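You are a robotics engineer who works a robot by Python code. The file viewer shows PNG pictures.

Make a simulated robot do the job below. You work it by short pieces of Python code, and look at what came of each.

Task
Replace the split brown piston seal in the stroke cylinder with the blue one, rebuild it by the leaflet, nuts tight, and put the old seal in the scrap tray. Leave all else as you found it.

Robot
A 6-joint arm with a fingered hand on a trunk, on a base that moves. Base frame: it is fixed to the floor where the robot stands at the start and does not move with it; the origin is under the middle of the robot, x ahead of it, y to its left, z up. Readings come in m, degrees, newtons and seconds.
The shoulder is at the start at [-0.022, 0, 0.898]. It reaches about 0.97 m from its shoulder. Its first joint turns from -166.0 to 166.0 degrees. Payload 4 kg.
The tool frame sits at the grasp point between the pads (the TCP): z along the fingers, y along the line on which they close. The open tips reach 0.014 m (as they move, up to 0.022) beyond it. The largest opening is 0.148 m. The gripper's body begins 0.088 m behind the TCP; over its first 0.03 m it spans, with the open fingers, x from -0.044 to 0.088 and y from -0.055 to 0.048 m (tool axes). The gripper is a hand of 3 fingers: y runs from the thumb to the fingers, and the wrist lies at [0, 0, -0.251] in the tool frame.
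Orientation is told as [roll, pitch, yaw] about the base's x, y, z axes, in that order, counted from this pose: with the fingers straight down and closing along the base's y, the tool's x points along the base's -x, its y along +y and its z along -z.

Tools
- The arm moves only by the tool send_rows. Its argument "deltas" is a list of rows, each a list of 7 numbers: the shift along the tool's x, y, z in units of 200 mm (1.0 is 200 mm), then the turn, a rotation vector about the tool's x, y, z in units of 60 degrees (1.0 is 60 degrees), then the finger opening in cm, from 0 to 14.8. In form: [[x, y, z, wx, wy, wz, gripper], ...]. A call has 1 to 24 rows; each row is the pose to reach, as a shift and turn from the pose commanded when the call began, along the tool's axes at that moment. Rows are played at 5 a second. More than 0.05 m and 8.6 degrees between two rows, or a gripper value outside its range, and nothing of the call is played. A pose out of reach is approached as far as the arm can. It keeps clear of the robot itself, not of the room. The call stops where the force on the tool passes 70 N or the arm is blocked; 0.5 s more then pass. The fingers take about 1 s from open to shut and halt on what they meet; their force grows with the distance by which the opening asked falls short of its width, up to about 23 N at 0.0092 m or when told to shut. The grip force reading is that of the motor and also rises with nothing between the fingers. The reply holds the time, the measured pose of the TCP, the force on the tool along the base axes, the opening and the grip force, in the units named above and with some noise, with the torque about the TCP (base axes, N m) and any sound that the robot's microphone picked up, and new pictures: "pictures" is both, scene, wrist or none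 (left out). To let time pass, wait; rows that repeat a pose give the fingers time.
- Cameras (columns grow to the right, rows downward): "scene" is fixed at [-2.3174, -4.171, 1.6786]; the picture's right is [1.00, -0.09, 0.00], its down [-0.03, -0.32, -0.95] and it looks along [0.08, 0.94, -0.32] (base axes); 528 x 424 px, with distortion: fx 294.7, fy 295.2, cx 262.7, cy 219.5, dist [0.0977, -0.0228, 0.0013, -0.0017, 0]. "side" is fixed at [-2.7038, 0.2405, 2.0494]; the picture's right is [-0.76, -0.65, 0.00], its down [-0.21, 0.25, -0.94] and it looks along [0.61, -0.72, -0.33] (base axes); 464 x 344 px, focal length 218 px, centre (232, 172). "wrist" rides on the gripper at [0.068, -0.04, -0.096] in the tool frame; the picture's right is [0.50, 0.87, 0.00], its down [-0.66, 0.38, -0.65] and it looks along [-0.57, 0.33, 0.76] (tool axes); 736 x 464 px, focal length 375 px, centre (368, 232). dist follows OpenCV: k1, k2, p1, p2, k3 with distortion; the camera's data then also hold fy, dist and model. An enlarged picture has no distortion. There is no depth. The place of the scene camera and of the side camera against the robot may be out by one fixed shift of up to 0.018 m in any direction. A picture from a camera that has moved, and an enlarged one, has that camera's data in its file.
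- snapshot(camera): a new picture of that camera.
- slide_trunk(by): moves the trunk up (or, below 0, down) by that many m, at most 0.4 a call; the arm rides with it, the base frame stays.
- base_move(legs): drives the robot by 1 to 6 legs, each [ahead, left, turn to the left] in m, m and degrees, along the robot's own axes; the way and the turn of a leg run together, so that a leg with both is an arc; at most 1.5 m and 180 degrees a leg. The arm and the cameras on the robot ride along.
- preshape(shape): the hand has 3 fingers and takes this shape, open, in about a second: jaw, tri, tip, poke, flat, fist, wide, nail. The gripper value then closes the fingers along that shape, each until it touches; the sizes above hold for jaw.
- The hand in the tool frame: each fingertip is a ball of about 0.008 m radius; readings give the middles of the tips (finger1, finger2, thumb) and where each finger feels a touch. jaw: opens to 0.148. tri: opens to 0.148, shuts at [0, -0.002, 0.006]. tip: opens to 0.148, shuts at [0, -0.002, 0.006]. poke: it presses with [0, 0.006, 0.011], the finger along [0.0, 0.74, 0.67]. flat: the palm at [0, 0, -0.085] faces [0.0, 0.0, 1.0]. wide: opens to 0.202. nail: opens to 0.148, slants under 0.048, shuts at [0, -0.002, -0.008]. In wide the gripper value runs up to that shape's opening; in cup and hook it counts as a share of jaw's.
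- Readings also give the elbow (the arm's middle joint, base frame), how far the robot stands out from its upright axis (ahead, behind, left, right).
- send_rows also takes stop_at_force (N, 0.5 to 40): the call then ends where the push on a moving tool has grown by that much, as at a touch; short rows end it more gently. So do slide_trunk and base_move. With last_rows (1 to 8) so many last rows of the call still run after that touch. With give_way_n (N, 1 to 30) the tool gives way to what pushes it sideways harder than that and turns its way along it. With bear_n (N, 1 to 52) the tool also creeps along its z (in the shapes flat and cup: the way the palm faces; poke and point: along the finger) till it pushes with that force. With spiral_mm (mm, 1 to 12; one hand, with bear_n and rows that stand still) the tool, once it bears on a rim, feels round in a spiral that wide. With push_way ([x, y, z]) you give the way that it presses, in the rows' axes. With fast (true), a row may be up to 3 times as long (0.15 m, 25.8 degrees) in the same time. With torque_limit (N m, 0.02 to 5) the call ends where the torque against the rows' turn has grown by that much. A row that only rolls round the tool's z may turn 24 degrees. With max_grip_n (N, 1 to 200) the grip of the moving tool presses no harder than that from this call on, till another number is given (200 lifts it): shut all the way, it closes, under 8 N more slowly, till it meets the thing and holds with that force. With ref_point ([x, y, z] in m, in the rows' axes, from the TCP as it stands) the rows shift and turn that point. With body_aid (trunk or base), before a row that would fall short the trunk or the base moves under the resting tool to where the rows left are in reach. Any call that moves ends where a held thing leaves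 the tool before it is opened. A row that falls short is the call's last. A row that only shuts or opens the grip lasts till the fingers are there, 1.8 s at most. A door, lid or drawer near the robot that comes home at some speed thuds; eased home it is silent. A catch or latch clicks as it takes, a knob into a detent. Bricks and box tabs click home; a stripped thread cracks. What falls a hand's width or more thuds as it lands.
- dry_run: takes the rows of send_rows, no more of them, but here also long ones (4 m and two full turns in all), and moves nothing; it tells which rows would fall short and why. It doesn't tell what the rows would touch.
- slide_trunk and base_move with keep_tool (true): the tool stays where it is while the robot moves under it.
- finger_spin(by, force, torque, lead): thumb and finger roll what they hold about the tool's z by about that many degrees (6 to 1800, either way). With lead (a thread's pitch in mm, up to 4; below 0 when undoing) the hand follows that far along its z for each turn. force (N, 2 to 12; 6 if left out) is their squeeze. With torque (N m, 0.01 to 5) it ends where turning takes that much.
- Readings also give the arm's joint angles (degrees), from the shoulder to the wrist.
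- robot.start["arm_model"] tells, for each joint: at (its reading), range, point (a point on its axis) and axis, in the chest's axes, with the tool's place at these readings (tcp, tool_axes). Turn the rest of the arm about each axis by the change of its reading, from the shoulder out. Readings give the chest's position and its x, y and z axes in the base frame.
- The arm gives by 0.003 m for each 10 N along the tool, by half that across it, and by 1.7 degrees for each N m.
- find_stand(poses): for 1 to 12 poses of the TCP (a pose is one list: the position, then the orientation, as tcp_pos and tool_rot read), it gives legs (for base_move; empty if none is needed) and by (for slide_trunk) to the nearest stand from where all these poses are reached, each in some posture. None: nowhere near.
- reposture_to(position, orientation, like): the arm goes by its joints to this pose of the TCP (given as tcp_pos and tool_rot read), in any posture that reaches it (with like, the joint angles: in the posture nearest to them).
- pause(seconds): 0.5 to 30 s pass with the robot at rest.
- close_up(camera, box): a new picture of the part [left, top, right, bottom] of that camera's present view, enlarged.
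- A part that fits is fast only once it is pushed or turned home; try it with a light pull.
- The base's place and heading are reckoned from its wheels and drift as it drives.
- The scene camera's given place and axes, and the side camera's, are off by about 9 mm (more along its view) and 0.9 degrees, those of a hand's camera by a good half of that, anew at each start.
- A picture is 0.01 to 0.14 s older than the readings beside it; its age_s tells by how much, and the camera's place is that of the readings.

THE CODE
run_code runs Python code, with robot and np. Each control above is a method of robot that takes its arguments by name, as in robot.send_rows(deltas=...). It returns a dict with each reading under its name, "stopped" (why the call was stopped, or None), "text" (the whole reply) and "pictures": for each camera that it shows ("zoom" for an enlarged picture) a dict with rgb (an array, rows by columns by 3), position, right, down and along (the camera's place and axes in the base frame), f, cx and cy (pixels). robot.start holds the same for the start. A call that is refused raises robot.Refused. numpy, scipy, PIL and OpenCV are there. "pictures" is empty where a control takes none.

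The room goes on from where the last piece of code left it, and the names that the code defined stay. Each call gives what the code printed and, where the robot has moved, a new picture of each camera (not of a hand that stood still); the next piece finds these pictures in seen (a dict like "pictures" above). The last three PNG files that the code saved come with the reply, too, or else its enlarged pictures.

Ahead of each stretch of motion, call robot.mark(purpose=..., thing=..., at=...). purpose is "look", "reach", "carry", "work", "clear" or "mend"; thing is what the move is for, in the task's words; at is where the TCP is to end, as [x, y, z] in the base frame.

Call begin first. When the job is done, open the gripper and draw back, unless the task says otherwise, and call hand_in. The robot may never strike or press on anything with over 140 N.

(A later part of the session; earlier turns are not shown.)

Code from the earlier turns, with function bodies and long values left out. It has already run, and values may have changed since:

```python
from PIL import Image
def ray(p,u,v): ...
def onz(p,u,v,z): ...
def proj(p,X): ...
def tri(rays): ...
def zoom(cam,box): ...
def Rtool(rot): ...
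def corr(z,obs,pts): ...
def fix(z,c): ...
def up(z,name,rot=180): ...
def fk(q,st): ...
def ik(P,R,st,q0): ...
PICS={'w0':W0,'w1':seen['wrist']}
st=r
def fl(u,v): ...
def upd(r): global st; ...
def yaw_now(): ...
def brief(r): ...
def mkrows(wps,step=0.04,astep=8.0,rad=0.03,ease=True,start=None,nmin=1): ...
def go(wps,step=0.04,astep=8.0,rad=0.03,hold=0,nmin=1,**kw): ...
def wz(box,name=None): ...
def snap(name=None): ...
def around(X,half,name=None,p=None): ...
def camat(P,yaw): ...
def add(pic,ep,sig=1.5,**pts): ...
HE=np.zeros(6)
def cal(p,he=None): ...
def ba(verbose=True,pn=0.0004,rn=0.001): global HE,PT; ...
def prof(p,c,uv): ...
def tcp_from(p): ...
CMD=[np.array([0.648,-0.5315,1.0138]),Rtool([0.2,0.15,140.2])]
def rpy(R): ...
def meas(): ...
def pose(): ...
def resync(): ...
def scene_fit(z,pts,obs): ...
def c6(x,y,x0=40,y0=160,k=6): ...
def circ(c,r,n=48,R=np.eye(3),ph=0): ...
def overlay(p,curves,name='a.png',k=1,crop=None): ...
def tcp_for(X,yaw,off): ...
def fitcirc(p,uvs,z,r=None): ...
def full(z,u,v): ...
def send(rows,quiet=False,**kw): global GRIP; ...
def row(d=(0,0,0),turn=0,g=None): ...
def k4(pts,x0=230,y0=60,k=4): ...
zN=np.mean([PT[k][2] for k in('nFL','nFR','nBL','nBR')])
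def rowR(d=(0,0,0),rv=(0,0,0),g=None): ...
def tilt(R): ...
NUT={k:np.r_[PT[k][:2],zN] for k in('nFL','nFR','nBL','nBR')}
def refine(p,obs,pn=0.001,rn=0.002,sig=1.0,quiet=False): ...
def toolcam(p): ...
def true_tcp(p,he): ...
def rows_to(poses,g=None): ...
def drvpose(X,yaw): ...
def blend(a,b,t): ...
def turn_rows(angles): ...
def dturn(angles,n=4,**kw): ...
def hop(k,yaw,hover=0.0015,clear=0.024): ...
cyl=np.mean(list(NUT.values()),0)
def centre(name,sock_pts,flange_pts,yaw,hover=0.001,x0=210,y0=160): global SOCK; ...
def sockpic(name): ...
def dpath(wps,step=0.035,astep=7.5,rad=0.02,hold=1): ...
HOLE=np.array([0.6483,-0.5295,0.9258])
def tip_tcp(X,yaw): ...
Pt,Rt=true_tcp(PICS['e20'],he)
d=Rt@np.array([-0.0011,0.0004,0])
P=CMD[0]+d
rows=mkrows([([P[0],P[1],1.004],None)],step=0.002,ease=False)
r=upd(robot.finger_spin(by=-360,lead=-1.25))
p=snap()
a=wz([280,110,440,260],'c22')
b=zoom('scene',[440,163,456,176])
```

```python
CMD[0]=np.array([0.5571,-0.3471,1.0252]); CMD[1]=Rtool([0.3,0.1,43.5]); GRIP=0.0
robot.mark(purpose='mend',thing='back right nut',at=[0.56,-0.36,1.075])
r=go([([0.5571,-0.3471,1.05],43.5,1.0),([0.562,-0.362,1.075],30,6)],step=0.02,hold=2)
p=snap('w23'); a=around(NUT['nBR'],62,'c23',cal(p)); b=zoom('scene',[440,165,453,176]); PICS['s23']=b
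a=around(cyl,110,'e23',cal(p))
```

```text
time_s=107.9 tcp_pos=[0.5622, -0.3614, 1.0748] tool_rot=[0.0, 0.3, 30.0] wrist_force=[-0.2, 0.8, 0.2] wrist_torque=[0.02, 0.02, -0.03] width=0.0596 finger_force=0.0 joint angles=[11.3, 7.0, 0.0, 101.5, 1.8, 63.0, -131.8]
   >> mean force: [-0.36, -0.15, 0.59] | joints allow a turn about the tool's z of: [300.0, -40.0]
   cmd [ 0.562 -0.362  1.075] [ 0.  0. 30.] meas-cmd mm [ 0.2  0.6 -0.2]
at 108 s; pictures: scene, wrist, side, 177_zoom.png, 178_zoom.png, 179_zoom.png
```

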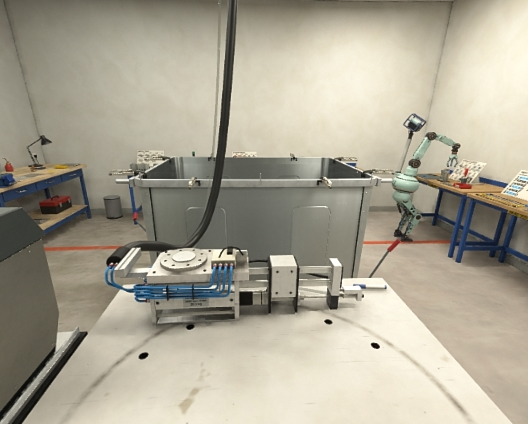

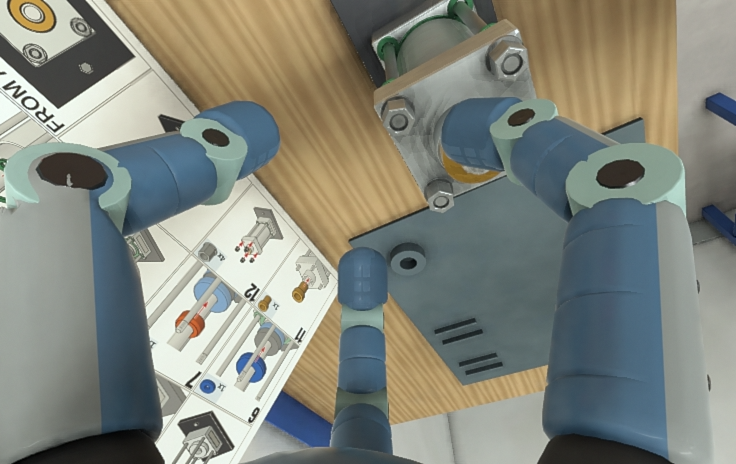

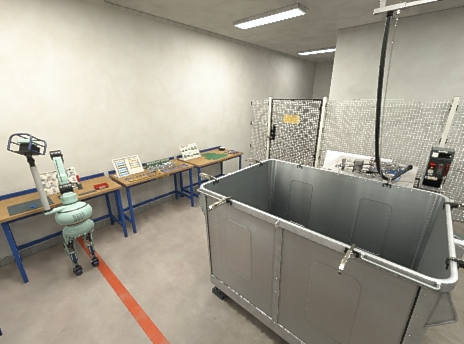

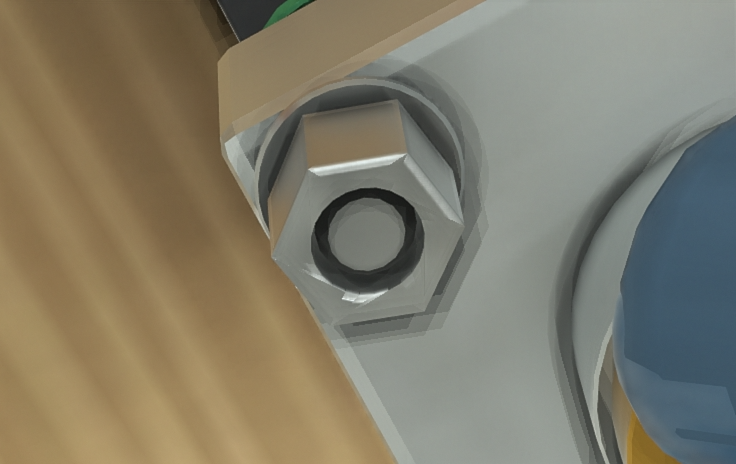

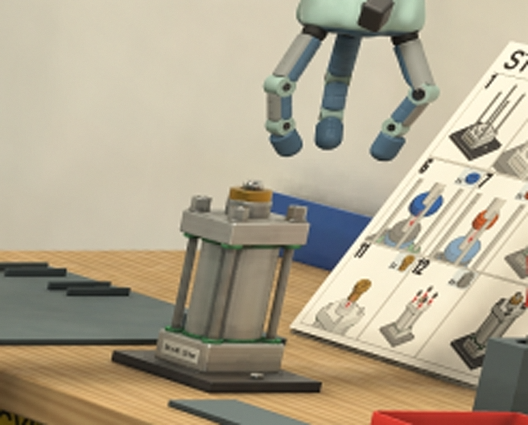

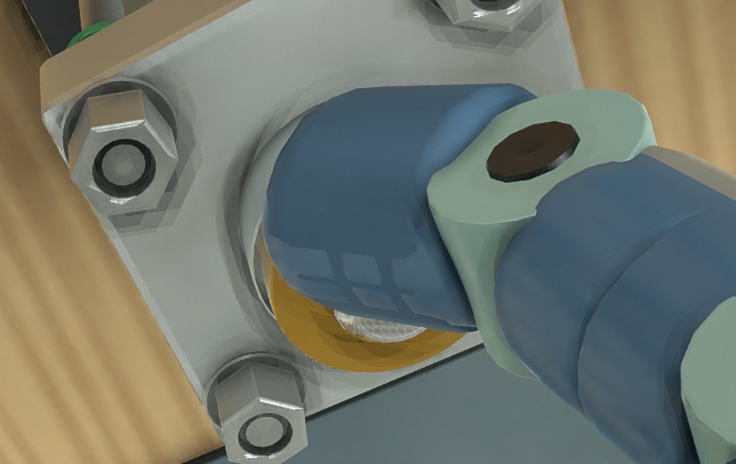

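```python
def hexang(p,uvs,z):
    X=np.array([onz(cal(p),*uv,z) for uv in uvs]); c=X.mean(0); d=X-c
    a=np.arctan2(d[:,1],d[:,0]); return c,round(float(np.linalg.norm(d,axis=1).mean()),4),round(float(np.degrees(np.angle(np.exp(6j*a).mean()))/6),1)
print('BR',hexang(PICS['c23'],[(309,172),(405,158),(462,226),(425,310),(330,326),(272,257)],zN+0.001))
print('FR',hexang(PICS['e20'],[(63,73),(119,91),(137,150),(104,187),(50,167),(28,110)],zN))
print('BL',hexang(PICS['e20'],[(651,60),(692,90),(681,153),(629,181),(587,150),(594,92)],zN))
robot.mark(purpose='reach',thing='nut driver',at=[0.648,-0.529,1.016])
Y=266.5; T=tip_tcp([*HOLE[:2],1.085],Y)
r=go([([0.60,-0.44,1.10],-25,8),(T+[0,0,0.015],Y+8,7),(T,Y,6.5)],step=0.035,astep=8.2,rad=0.03,hold=1)
p=snap('w24'); a=around([*HOLE[:2],1.01],130,'d24',cal(p))
```

```text
BR (array([ 0.5481, -0.3526,  1.0089]), 0.0073, -20.2)
FR (array([ 0.4957, -0.3515,  1.0079]), 0.0072, 22.9)
BL (array([ 0.5489, -0.3006,  1.0079]), 0.0074, 12.4)
time_s=111.8 tcp_pos=[0.6505, -0.5291, 1.085] tool_rot=[0.1, 0.1, -93.6] wrist_force=[-0.6, -1.0, 0.0] wrist_torque=[0.0, 0.01, 0.02] width=0.0649 finger_force=0.2 joint angles=[26.7, 28.3, 0.0, 67.2, 4.2, 76.7, -23.7]
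   >> joints allow a turn about the tool's z of: [190.0, -140.0]
   cmd [ 0.6503 -0.5296  1.085 ] [  0.    0.  -93.5] meas-cmd mm [0.2 0.5 0. ]
at 112 s; pictures: scene, wrist, side, 183_zoom.png
```

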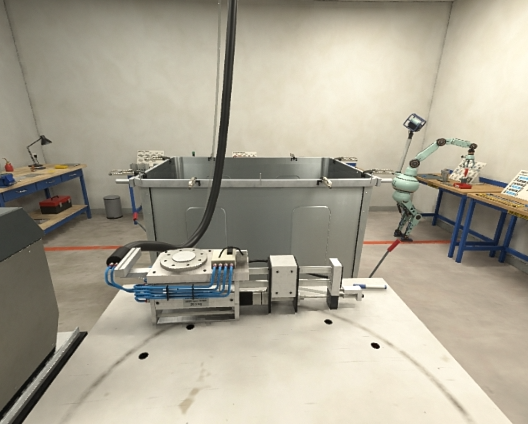

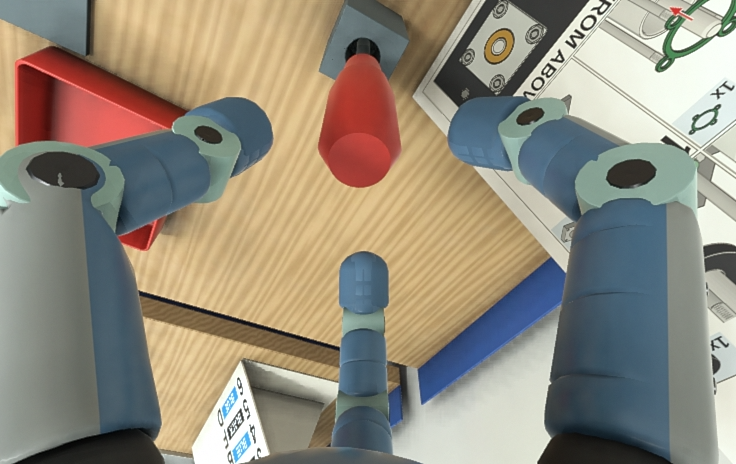

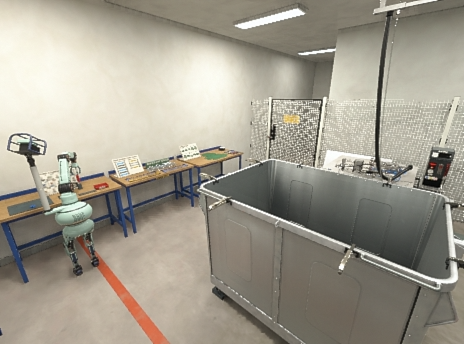

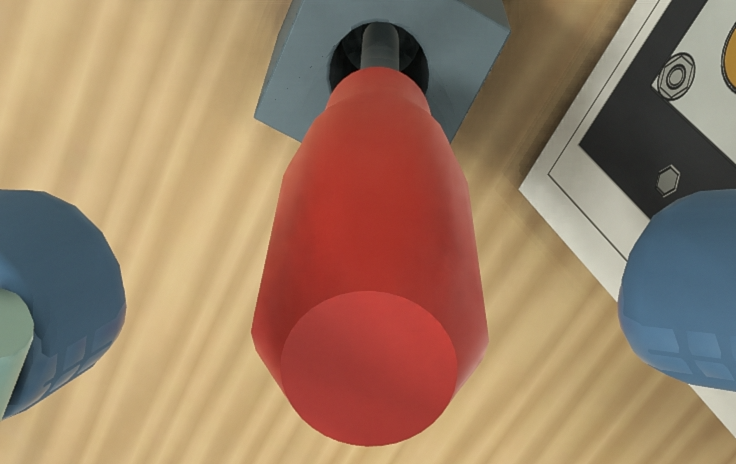

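```python
tc=toolcam(PICS['d24']); print(onz(tc,369,368,1.085-1.0555), onz(tc,379,72,1.085-0.926))
T=tip_tcp([0.6483,-0.5293,1.016],Y)
r=go([(T,Y,5.0)],step=0.025,quiet=True)
r=send([row(g=1.0)]*2); print(r['fingertips'])
SOCK=np.array([0,-0.002,0.152]); GC=np.array([0,-0.0022,0.006])
robot.mark(purpose='carry',thing='nut driver',at=[0.548,-0.353,1.165])
S=CMD[0]+CMD[1]@SOCK; Y=125
r=send(dpath([(S+[0,0,0.075],None)],step=0.03,hold=0),quiet=True)
r=send(dpath([(S+[0,0,0.12],255),([0.60,-0.44,1.04],195),(NUT['nBR']+[0,0,0.025],132),(NUT['nBR']+[0,0,0.005],Y)],step=0.03,astep=8.2))
def sockpic(name):
    a=wz([294,0,418,78],name); Image.fromarray(a['rgb'][140:380,230:490]).resize((1040,960),Image.BICUBIC).save('a.png')
sockpic('c25')
```

```text
[-0.0011 -0.0016  0.0295] [-0.0007 -0.0021  0.159 ]
time_s=114.3 tcp_pos=[0.6508, -0.5301, 1.0141] tool_rot=[0.1, 0.2, -93.5] wrist_force=[-0.5, 0.6, 0.2] wrist_torque=[0.03, 0.0, -0.02] width=0.025 finger_force=22.8 joint angles=[26.2, 31.0, 0.0, 74.2, 4.4, 67.0, -24.1]
   >> mean force: [0.15, 0.04, 0.18] | touch: [[0.0131, 0.0071, 0.0051], [-0.0138, 0.0081, 0.0057], [-0.0001, -0.0141, 0.005]] | joints allow a turn about the tool's z of: [190.0, -140.0]
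   cmd [ 0.6503 -0.5294  1.016 ] [  0.    0.  -93.5] meas-cmd mm [ 0.5 -0.7 -1.9]
[[0.0163, 0.01, 0.0041], [-0.018, 0.0097, 0.005], [0.0004, -0.0187, 0.0056]]
time_s=119.8 tcp_pos=[0.5477, -0.3538, 1.1644] tool_rot=[0.1, -0.2, 124.9] wrist_force=[-0.1, -0.1, -1.2] wrist_torque=[0.03, 0.04, 0.02] width=0.025 finger_force=22.7 joint angles=[11.0, 1.3, 0.0, 94.0, 1.8, 76.3, 134.0]
   >> touch: [[0.0127, 0.007, 0.0048], [-0.0137, 0.0082, 0.0053], [-0.0007, -0.0136, 0.005]] | joints allow a turn about the tool's z of: [30.0, -300.0]
   cmd [ 0.5461 -0.3543  1.1649] [ -0.08   0.   125.  ] meas-cmd mm [ 1.6  0.5 -0.5]
at 120 s; pictures: scene, wrist, side, a.png
```

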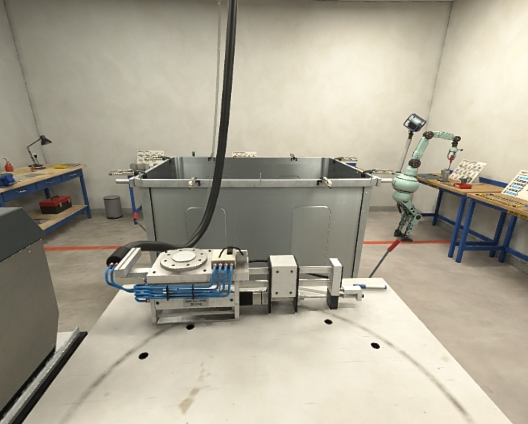

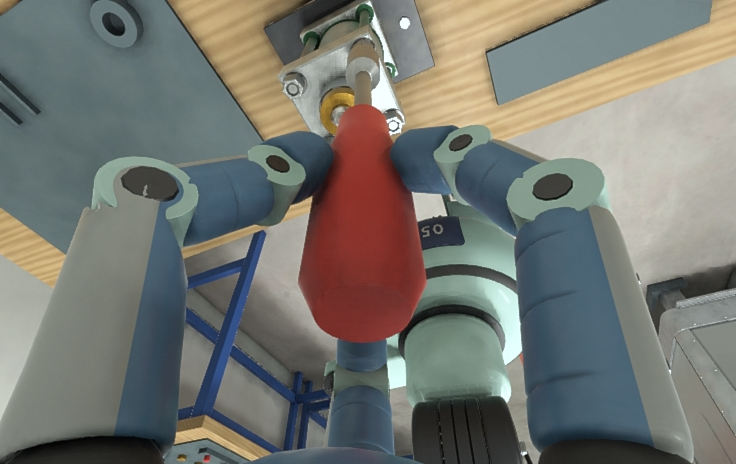

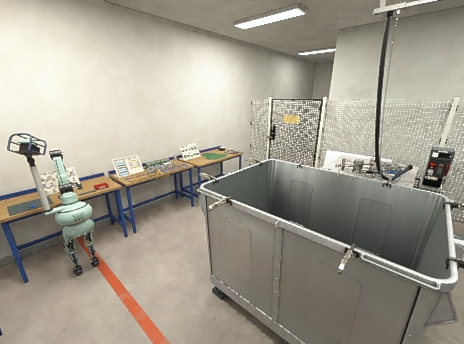

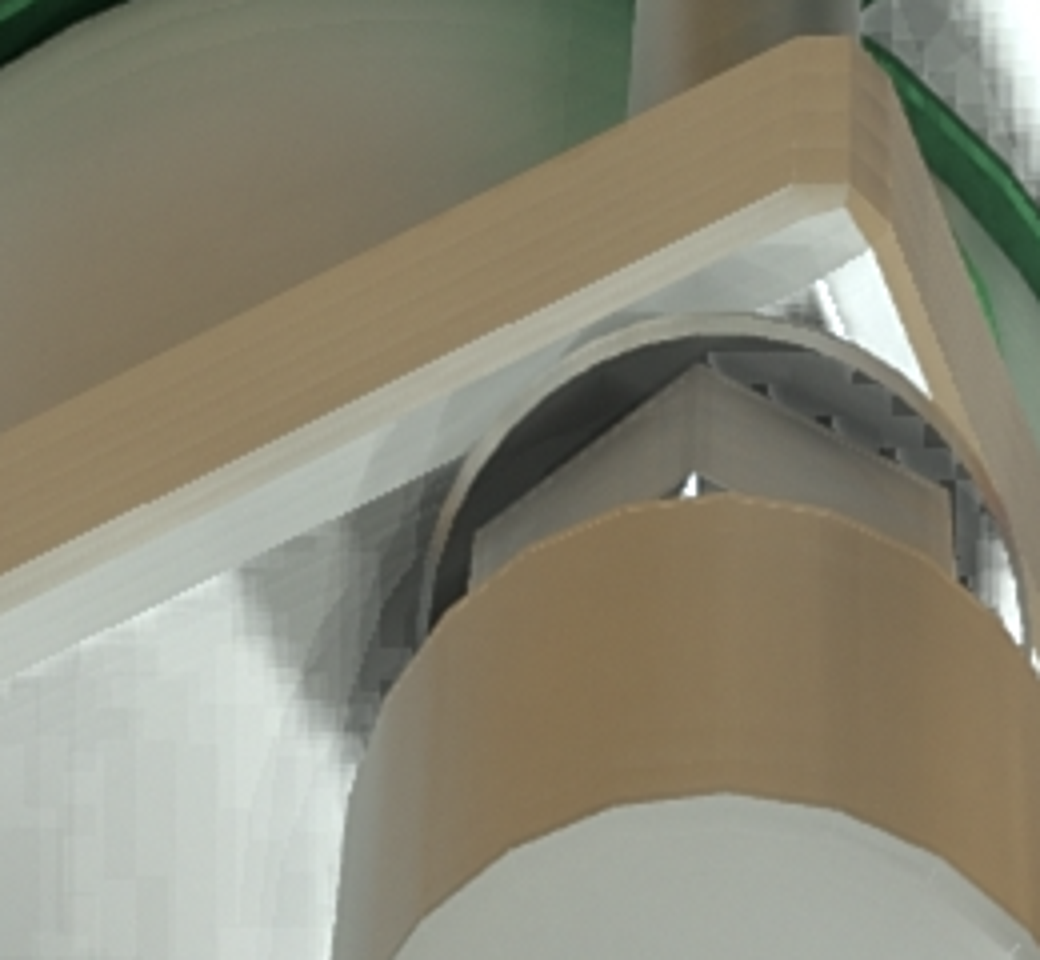

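```python
SZ=0.151
def gc_from(r):
    X=np.array(r['touch'])[:,:2]; A=np.c_[2*X,np.ones(3)]; s_=np.linalg.solve(A,(X**2).sum(1)); return np.r_[s_[:2],0.006]
print(gc_from(r)); GC=np.array([-0.0005,0.0008,0.006])
def centre(name,sock_pts,flange_pts,yaw,hover=0.001,x0=230,y0=140,rise=0.0):
    global SOCK
    p=PICS[name]; q=cal(p); Pt,Rt=true_tcp(p,HE)
    so=fitcirc(toolcam(p),k4(sock_pts,x0,y0),SZ,0.0103); SOCK=np.r_[so[0][:2],SZ]
    f=fitcirc(q,k4(flange_pts,x0,y0),zN-0.011+rise,0.0085)
    off=(Pt+Rt@SOCK)[:2]-f[0]
    ax=SOCK-GC; print('SOCK',SOCK,so[1],'flange',f,'off mm',off*1000,'tilt',np.degrees(np.arccos(ax[2]/np.linalg.norm(ax))))
    S=CMD[0]+CMD[1]@SOCK
    return drvpose([S[0]-off[0],S[1]-off[1],zN+rise+hover],yaw)
T=centre('c25',[(385,700),(440,622),(525,550),(620,507),(730,492),(835,510),(930,555),(1010,630)],[(420,620),(440,515),(490,425),(580,350),(700,312),(800,325),(900,375),(985,470),(1025,590)],125,hover=0.001,rise=0.001)
r=send(rows_to([blend(pose(),T,t) for t in(0.6,1,1)]),quiet=True)
z0=CMD[0][2]
r=dturn([0,0,1,2,3,4,5,6,7,8,8,8])
print('sank',z0-st['tcp_pos'][2]); sockpic('c26')
```

```text
[-0.0008  0.0011  0.006 ]
SOCK [-0.002 -0.001  0.151] 6.874289348830775e-05 flange (array([ 0.5484, -0.3517]), 8.035371884949905e-05) off mm [-1.8666  0.6246] tilt 0.9300529299152338
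time_s=123.4 tcp_pos=[0.5494, -0.3517, 1.1507] tool_rot=[1.1, 0.4, 133.0] wrist_force=[-0.2, 0.7, -0.4] wrist_torque=[0.06, 0.02, -0.02] width=0.0253 finger_force=22.8 joint angles=[9.9, 1.9, 0.0, 95.5, 0.5, 74.2, 127.3]
   >> mean force: [0.02, -0.02, -0.45] | touch: [[0.0132, 0.007, 0.0054], [-0.0138, 0.008, 0.0054], [-0.0005, -0.0142, 0.0054]] | joints allow a turn about the tool's z of: [40.0, -300.0]
   cmd [ 0.5488 -0.3523  1.1504] [  0.73   0.58 133.  ] meas-cmd mm [0.6 0.6 0.3]
sank 0.010197353156391475
at 123 s; pictures: scene, wrist, side, a.png
```

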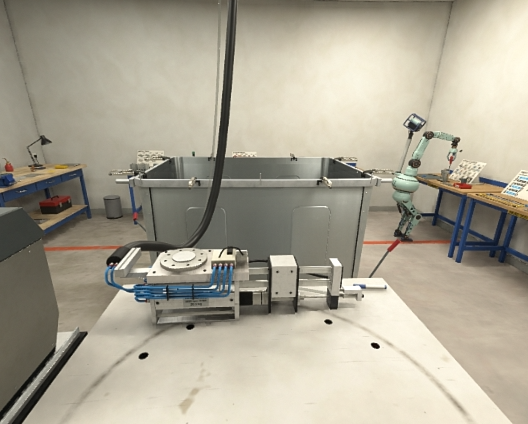

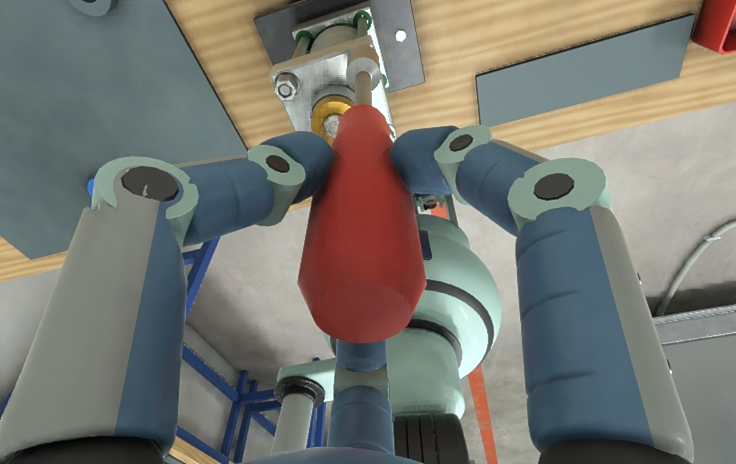

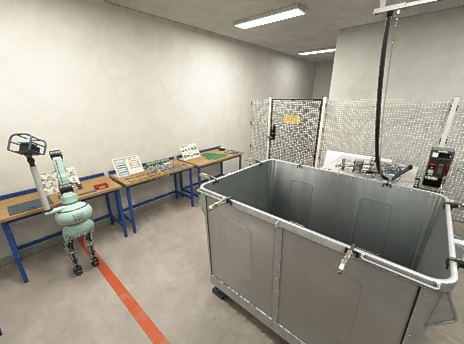

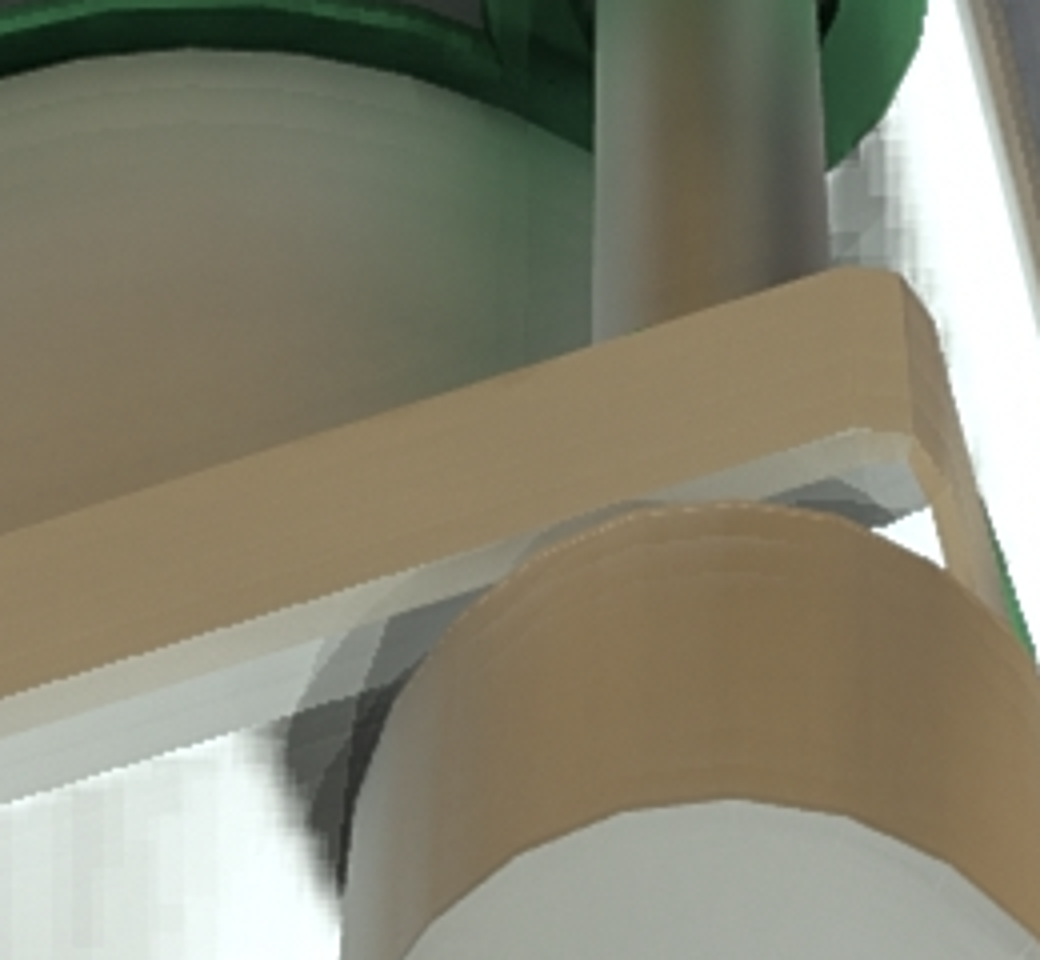

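```python
def ramp(total,step=19.0):
    n=int(np.ceil(abs(total)/step+1.0)); w=np.ones(n); w[0]=0.5; w[-1]=0.5
    return np.cumsum(w)/w.sum()*total
def stroke_rows(total,dz=0.0,step=19.0,dz0=0.0):
    return [row([0,0,dz0+dz*a/total],turn=a) for a in ramp(total,step)]
rows=stroke_rows(290,0.003,dz0=0.001)
print(robot.dry_run(deltas=rows)['text'].split('\n')[0])
robot.mark(purpose='work',thing='back right nut',at=[0.549,-0.352,1.154])
r=send(rows+[rows[-1]],fast=True,ref_point=[float(x) for x in SOCK])
b=zoom('scene',[440,165,453,176]); Image.fromarray(b['rgb'][150:290,160:340]).resize((1080,840),Image.BICUBIC).save('a.png')
```

```text
every row is in reach
time_s=127.2 tcp_pos=[0.5504, -0.3522, 1.154] tool_rot=[1.0, 0.9, 63.1] wrist_force=[0.4, -0.9, -0.8] wrist_torque=[0.02, -0.02, -0.03] width=0.0249 finger_force=22.7 joint angles=[10.3, 2.4, 0.0, 94.1, 1.0, 76.0, -163.4]
   >> touch: [[0.0127, 0.0071, 0.0047], [-0.0129, 0.0067, 0.0054], [-0.0002, -0.0141, 0.0058]] | joints allow a turn about the tool's z of: [330.0, 0.0]
   cmd [ 0.5484 -0.3534  1.1544] [ 0.73  0.58 63.  ] meas-cmd mm [ 2.   1.2 -0.4]
at 127 s; pictures: scene, wrist, side, a.png
```

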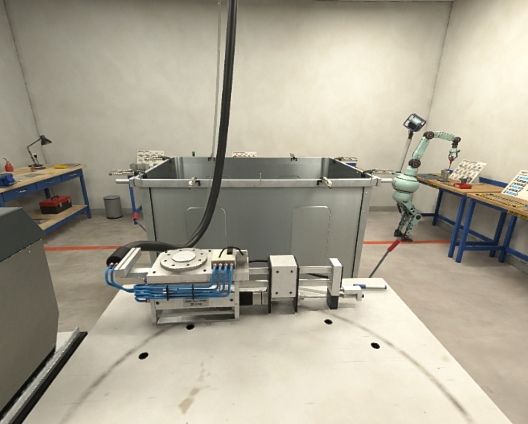

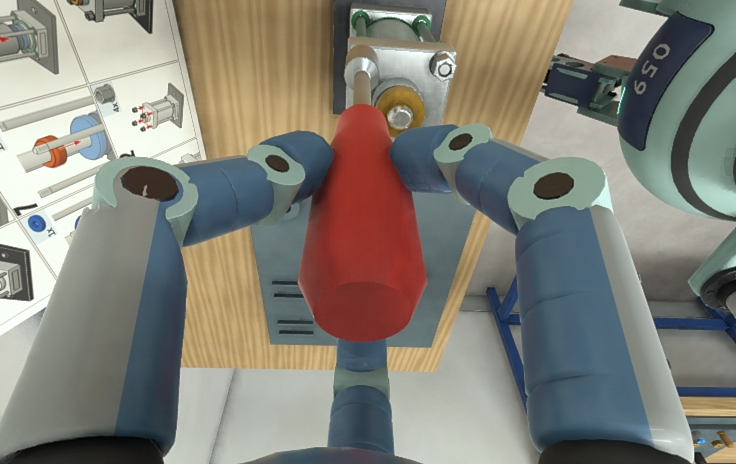

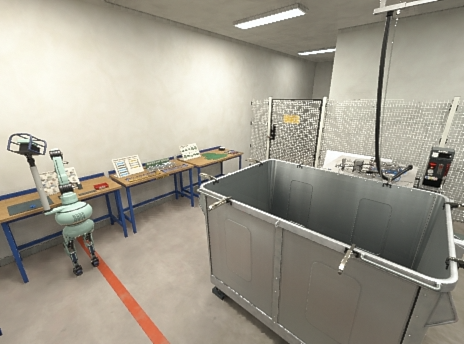

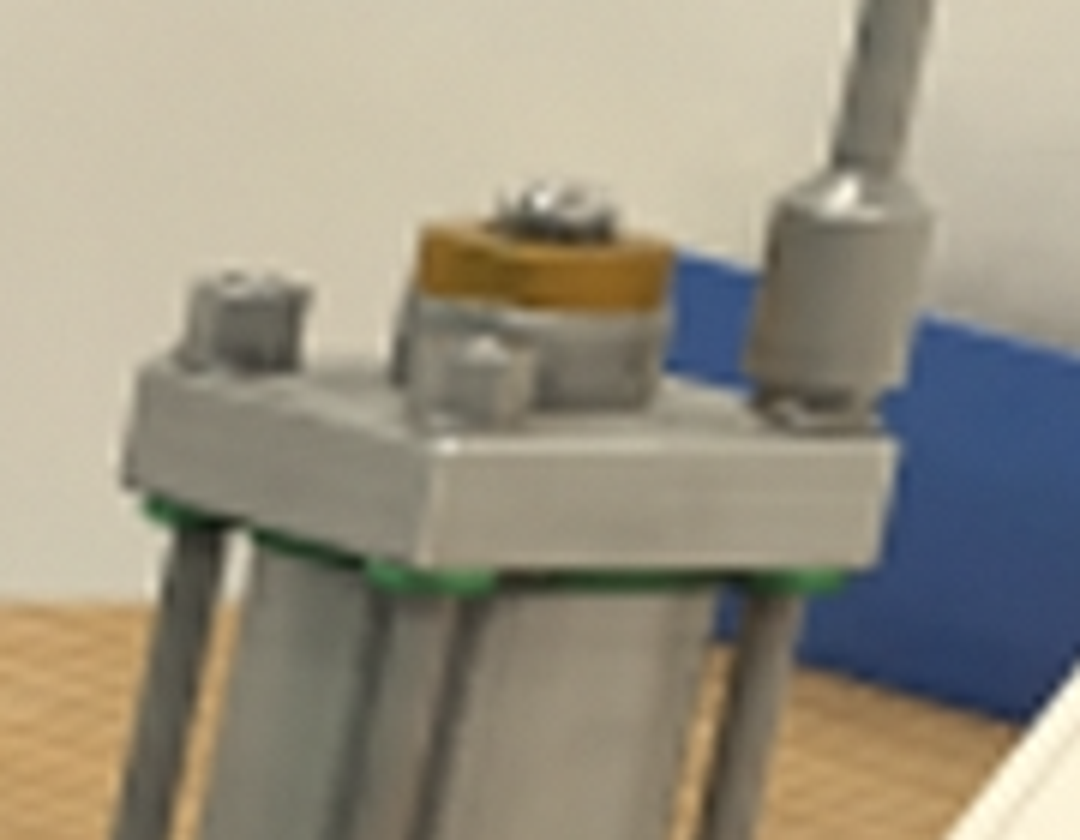

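```python
rows=[row([0,0,0.005],turn=-3),row([0,0,0.011],turn=-4.5)]+[row([0,0,0.011],turn=-4.5+a) for a in ramp(-300,22)]
r=send(rows+[rows[-1]],fast=True,ref_point=[float(x) for x in SOCK])
sockpic('c27')
b=zoom('scene',[440,165,453,176]); Image.fromarray(b['rgb'][150:290,160:340]).resize((1080,840),Image.BICUBIC).save('b.png')
```

```text
time_s=130.9 tcp_pos=[0.5476, -0.3527, 1.1646] tool_rot=[0.9, 0.3, 118.6] wrist_force=[-0.7, 0.6, -1.3] wrist_torque=[0.0, -0.05, -0.02] width=0.0249 finger_force=23.4 joint angles=[10.1, 1.9, 0.0, 93.1, 0.7, 76.9, 141.4]
   >> touch: [[0.0127, 0.0068, 0.0052], [-0.0141, 0.0062, 0.0053], [-0.0009, -0.0142, 0.0053]] | joints allow a turn about the tool's z of: [30.0, -310.0]
   cmd [ 0.5488 -0.3526  1.1654] [  0.73   0.58 118.5 ] meas-cmd mm [-1.2 -0.1 -0.8]
at 131 s; pictures: scene, wrist, side, a.png, b.png
```

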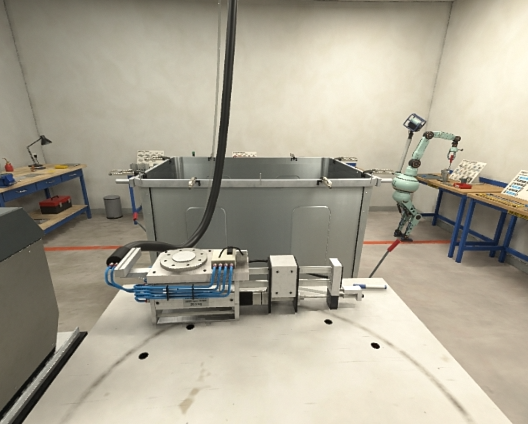

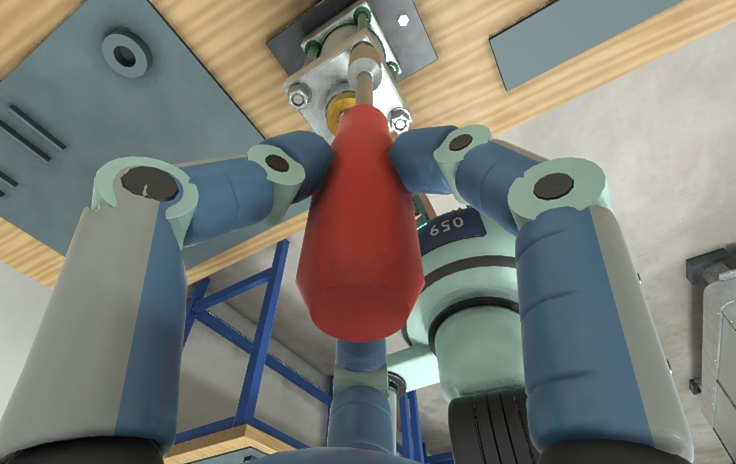

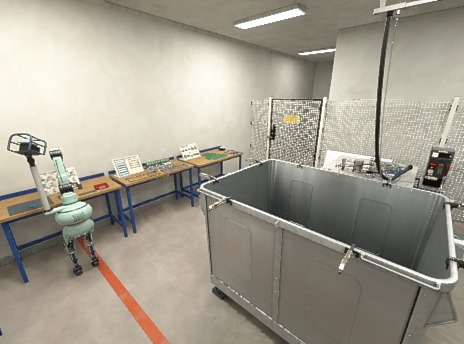

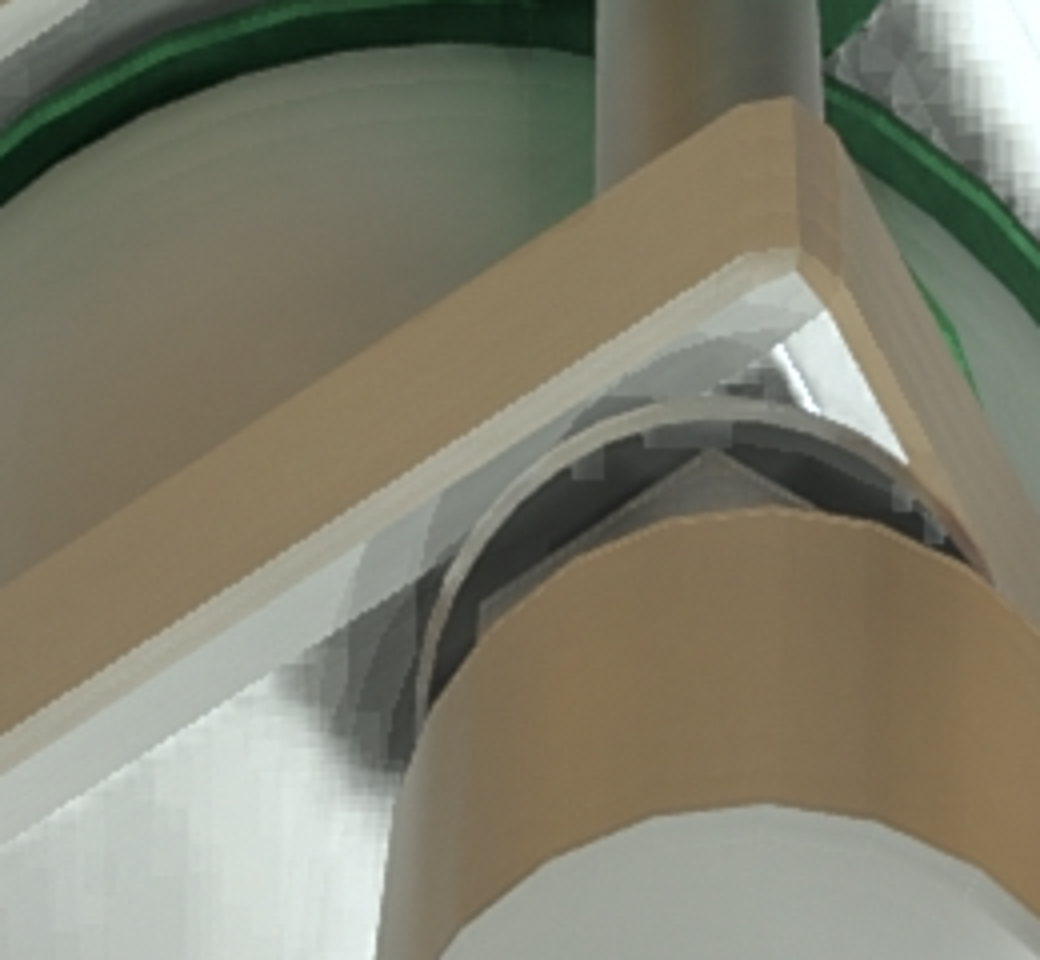

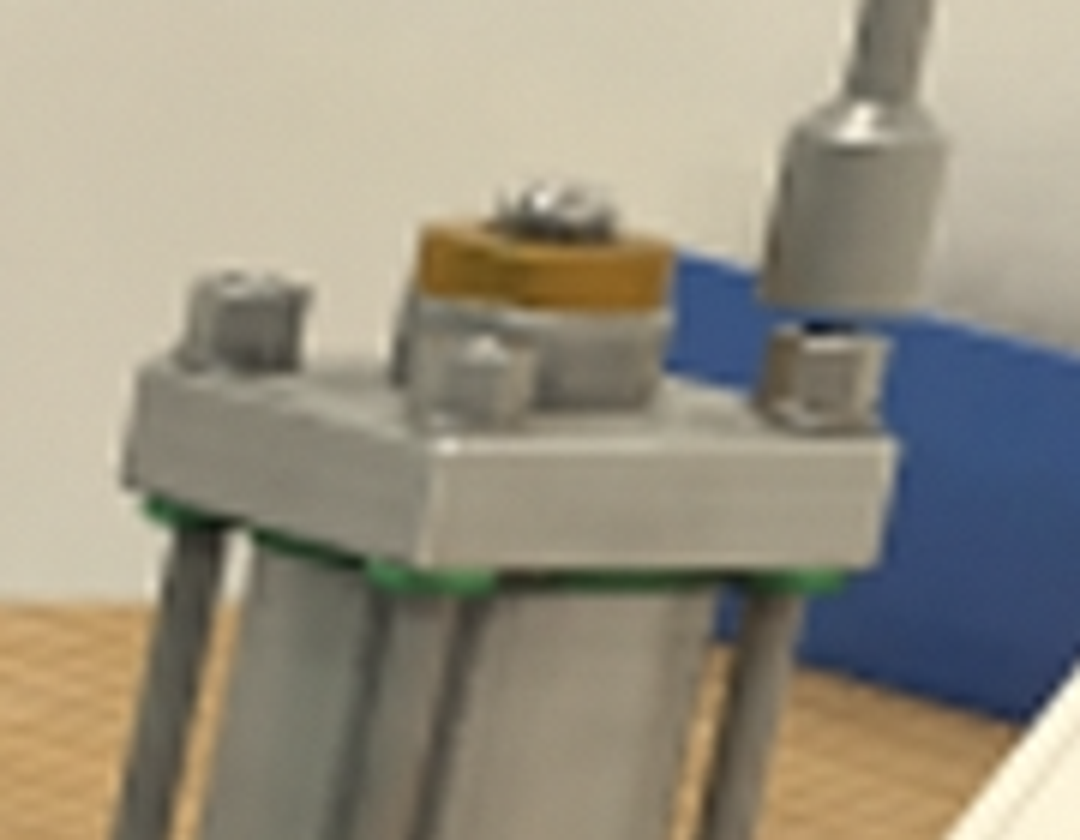

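```python
PICS['s27']=b
im=np.hstack([PICS[k]['rgb'][195:235,275:320] for k in('s23','s27')])
Image.fromarray(im).resize((1440,640),Image.BICUBIC).save('a.png')
def avgzoom(cam,box,n=6):
    zs=[zoom(cam,box) for i in range(n)]; z=dict(zs[0]); z['rgb']=np.mean([q['rgb'] for q in zs],0).astype(np.uint8); return z
for k in('s23','s27'):
    print(PICS[k]['rgb'][198:228,291:296].mean((1,2)).round(0))
```

```text
[ 98.  89.  91.  88.  86.  97. 110. 122. 127. 122. 107.  96.  96.  99.
  99. 100. 101. 101.  96.  91. 103. 122. 122. 104. 108. 140. 162. 155.
 143. 141.]
[ 95.  96.  95.  92.  87.  84.  81.  92. 109. 116. 106.  97.  99. 102.
 102. 103. 102. 103. 107. 114. 122. 128. 123. 108. 115. 147. 169. 163.
 151. 149.]
at 131 s; pictures: a.png
```

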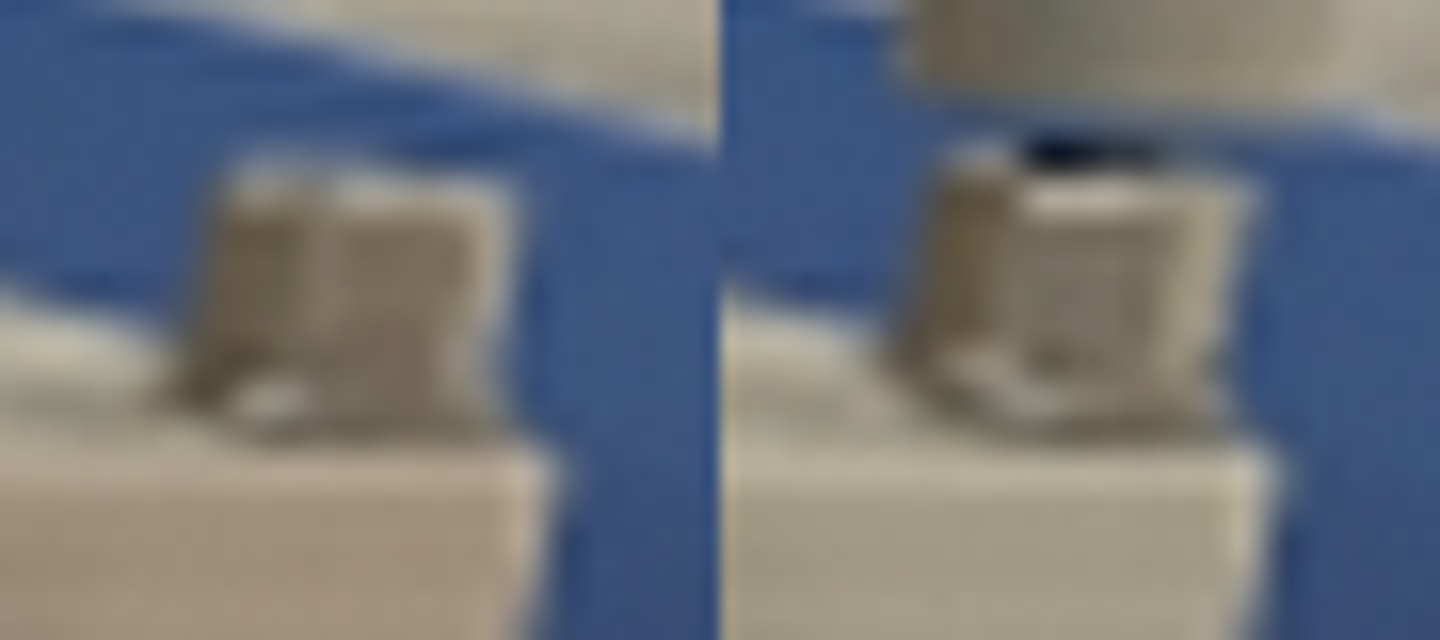

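```python
zc_=zN-0.011
for nm,fp,cp,hx in[('c25',[(420,620),(440,515),(490,425),(580,350),(700,312),(800,325),(900,375),(985,470),(1025,590)],(848,207),[(473,535),(703,363),(950,490)]),
                ('c27',[(418,700),(435,600),(485,510),(570,435),(640,406),(715,393),(810,408),(900,460)],(797,271),[(480,605),(710,450)])]:
    q=cal(PICS[nm]); f=fitcirc(q,k4(fp,230,140),zc_); c=onz(q,*k4([cp],230,140)[0],zc_)
    print(nm,f,'flange-corner mm',(f[0][:2]-c[:2])*1000,'cam dir',(c[:2]-q['position'][:2])/np.linalg.norm(c[:2]-q['position'][:2]),[((onz(q,*u,zc_)-c)[:2]*1000).round(2) for u in k4(hx,230,140)])
```

```text
c25 (array([ 0.5482, -0.3516,  0.0085]), 3.8576835255973996e-05) flange-corner mm [-8.5171  7.8395] cam dir [-0.8996  0.4367] [array([-2.99, 12.84]), array([-1.79,  5.21]), array([-7.56,  0.48])]
c27 (array([ 0.5467, -0.3524,  0.0084]), 4.098289137554993e-05) flange-corner mm [-8.534   7.8813] cam dir [-0.8752  0.4838] [array([-2.49, 11.85]), array([-2.52,  4.36])]
at 131 s; pictures: none, as the robot has not moved
```

```python
ref27=avgzoom('scene',[440,165,453,176],4)
T=centre('c27',[(432,705),(480,632),(565,560),(665,518),(770,505),(875,521),(970,568),(1035,630)],[(418,700),(435,600),(485,510),(570,435),(640,406),(715,393),(810,408),(900,460)],118.5,hover=0.001,rise=0.001)
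r=send(rows_to([blend(pose(),T,t) for t in(0.6,1,1)]),quiet=True)
z0=CMD[0][2]
r=send([row([0,0,-0.002*i]) for i in range(1,5)],stop_at_force=3)
print('sank',z0-st['tcp_pos'][2])
if not r['stopped']:
    rows=stroke_rows(304.5,0.001)
    r=send(rows+[rows[-1]],fast=True,ref_point=[float(x) for x in SOCK])
    rows=[row([0,0,0.005],turn=-3),row([0,0,0.0115],turn=-4.5)]+[row([0,0,0.0115],turn=-4.5+a) for a in ramp(-300,22)]
    r=send(rows+[rows[-1]],fast=True,ref_point=[float(x) for x in SOCK])
    sockpic('c28')
    ref28=avgzoom('scene',[440,165,453,176],4)
    im=np.hstack([z['rgb'][195:235,275:320] for z in(ref27,ref28)])
    Image.fromarray(im).resize((1440,640),Image.BICUBIC).save('b.png')
```

```text
SOCK [-0.0017 -0.      0.151 ] 0.00012092849143996963 flange (array([ 0.5467, -0.3525]), 8.364417032591907e-05) off mm [-0.9385 -0.6275] tilt 0.5795757183495175
time_s=132.6 tcp_pos=[0.5495, -0.3518, 1.1531] tool_rot=[0.6, 0.6, 118.6] wrist_force=[0.7, -0.9, -0.1] wrist_torque=[0.04, -0.04, 0.0] width=0.0249 finger_force=23.1 joint angles=[10.1, 1.7, 0.0, 95.3, 0.8, 74.4, 141.3]
   >> touch: [[0.0128, 0.0074, 0.0048], [-0.0143, 0.0069, 0.0054], [0.0002, -0.0137, 0.0044]] | joints allow a turn about the tool's z of: [30.0, -310.0]
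   cmd [ 0.5489 -0.3527  1.1529] [  0.32   0.48 118.5 ] meas-cmd mm [0.6 0.9 0.2]
sank 0.007790977150634371
time_s=136.6 tcp_pos=[0.5494, -0.353, 1.1539] tool_rot=[0.4, 0.7, 62.7] wrist_force=[0.1, -0.6, -2.5] wrist_torque=[-0.02, -0.06, 0.01] width=0.0252 finger_force=23.2 joint angles=[10.4, 2.0, 0.0, 94.9, 1.0, 75.0, -163.1]
   >> touch: [[0.0136, 0.0053, 0.0049], [-0.0127, 0.0066, 0.0049], [-0.0007, -0.0151, 0.0059]] | joints allow a turn about the tool's z of: [330.0, 0.0]
   cmd [ 0.5485 -0.3535  1.1539] [ 0.32  0.48 63.  ] meas-cmd mm [0.9 0.5 0. ]
time_s=140.5 tcp_pos=[0.549, -0.3526, 1.1643] tool_rot=[0.5, 0.5, 118.5] wrist_force=[-1.3, 0.2, -0.5] wrist_torque=[0.0, -0.01, -0.01] width=0.0252 finger_force=22.9 joint angles=[10.3, 1.5, 0.0, 93.7, 0.9, 76.2, 141.3]
   >> touch: [[0.0131, 0.0077, 0.0051], [-0.013, 0.0072, 0.0049], [-0.0002, -0.0153, 0.005]] | joints allow a turn about the tool's z of: [30.0, -310.0]
   cmd [ 0.5489 -0.3527  1.1654] [  0.32   0.48 118.5 ] meas-cmd mm [ 0.1  0.1 -1.1]
at 140 s; pictures: scene, wrist, side, a.png, b.png
```

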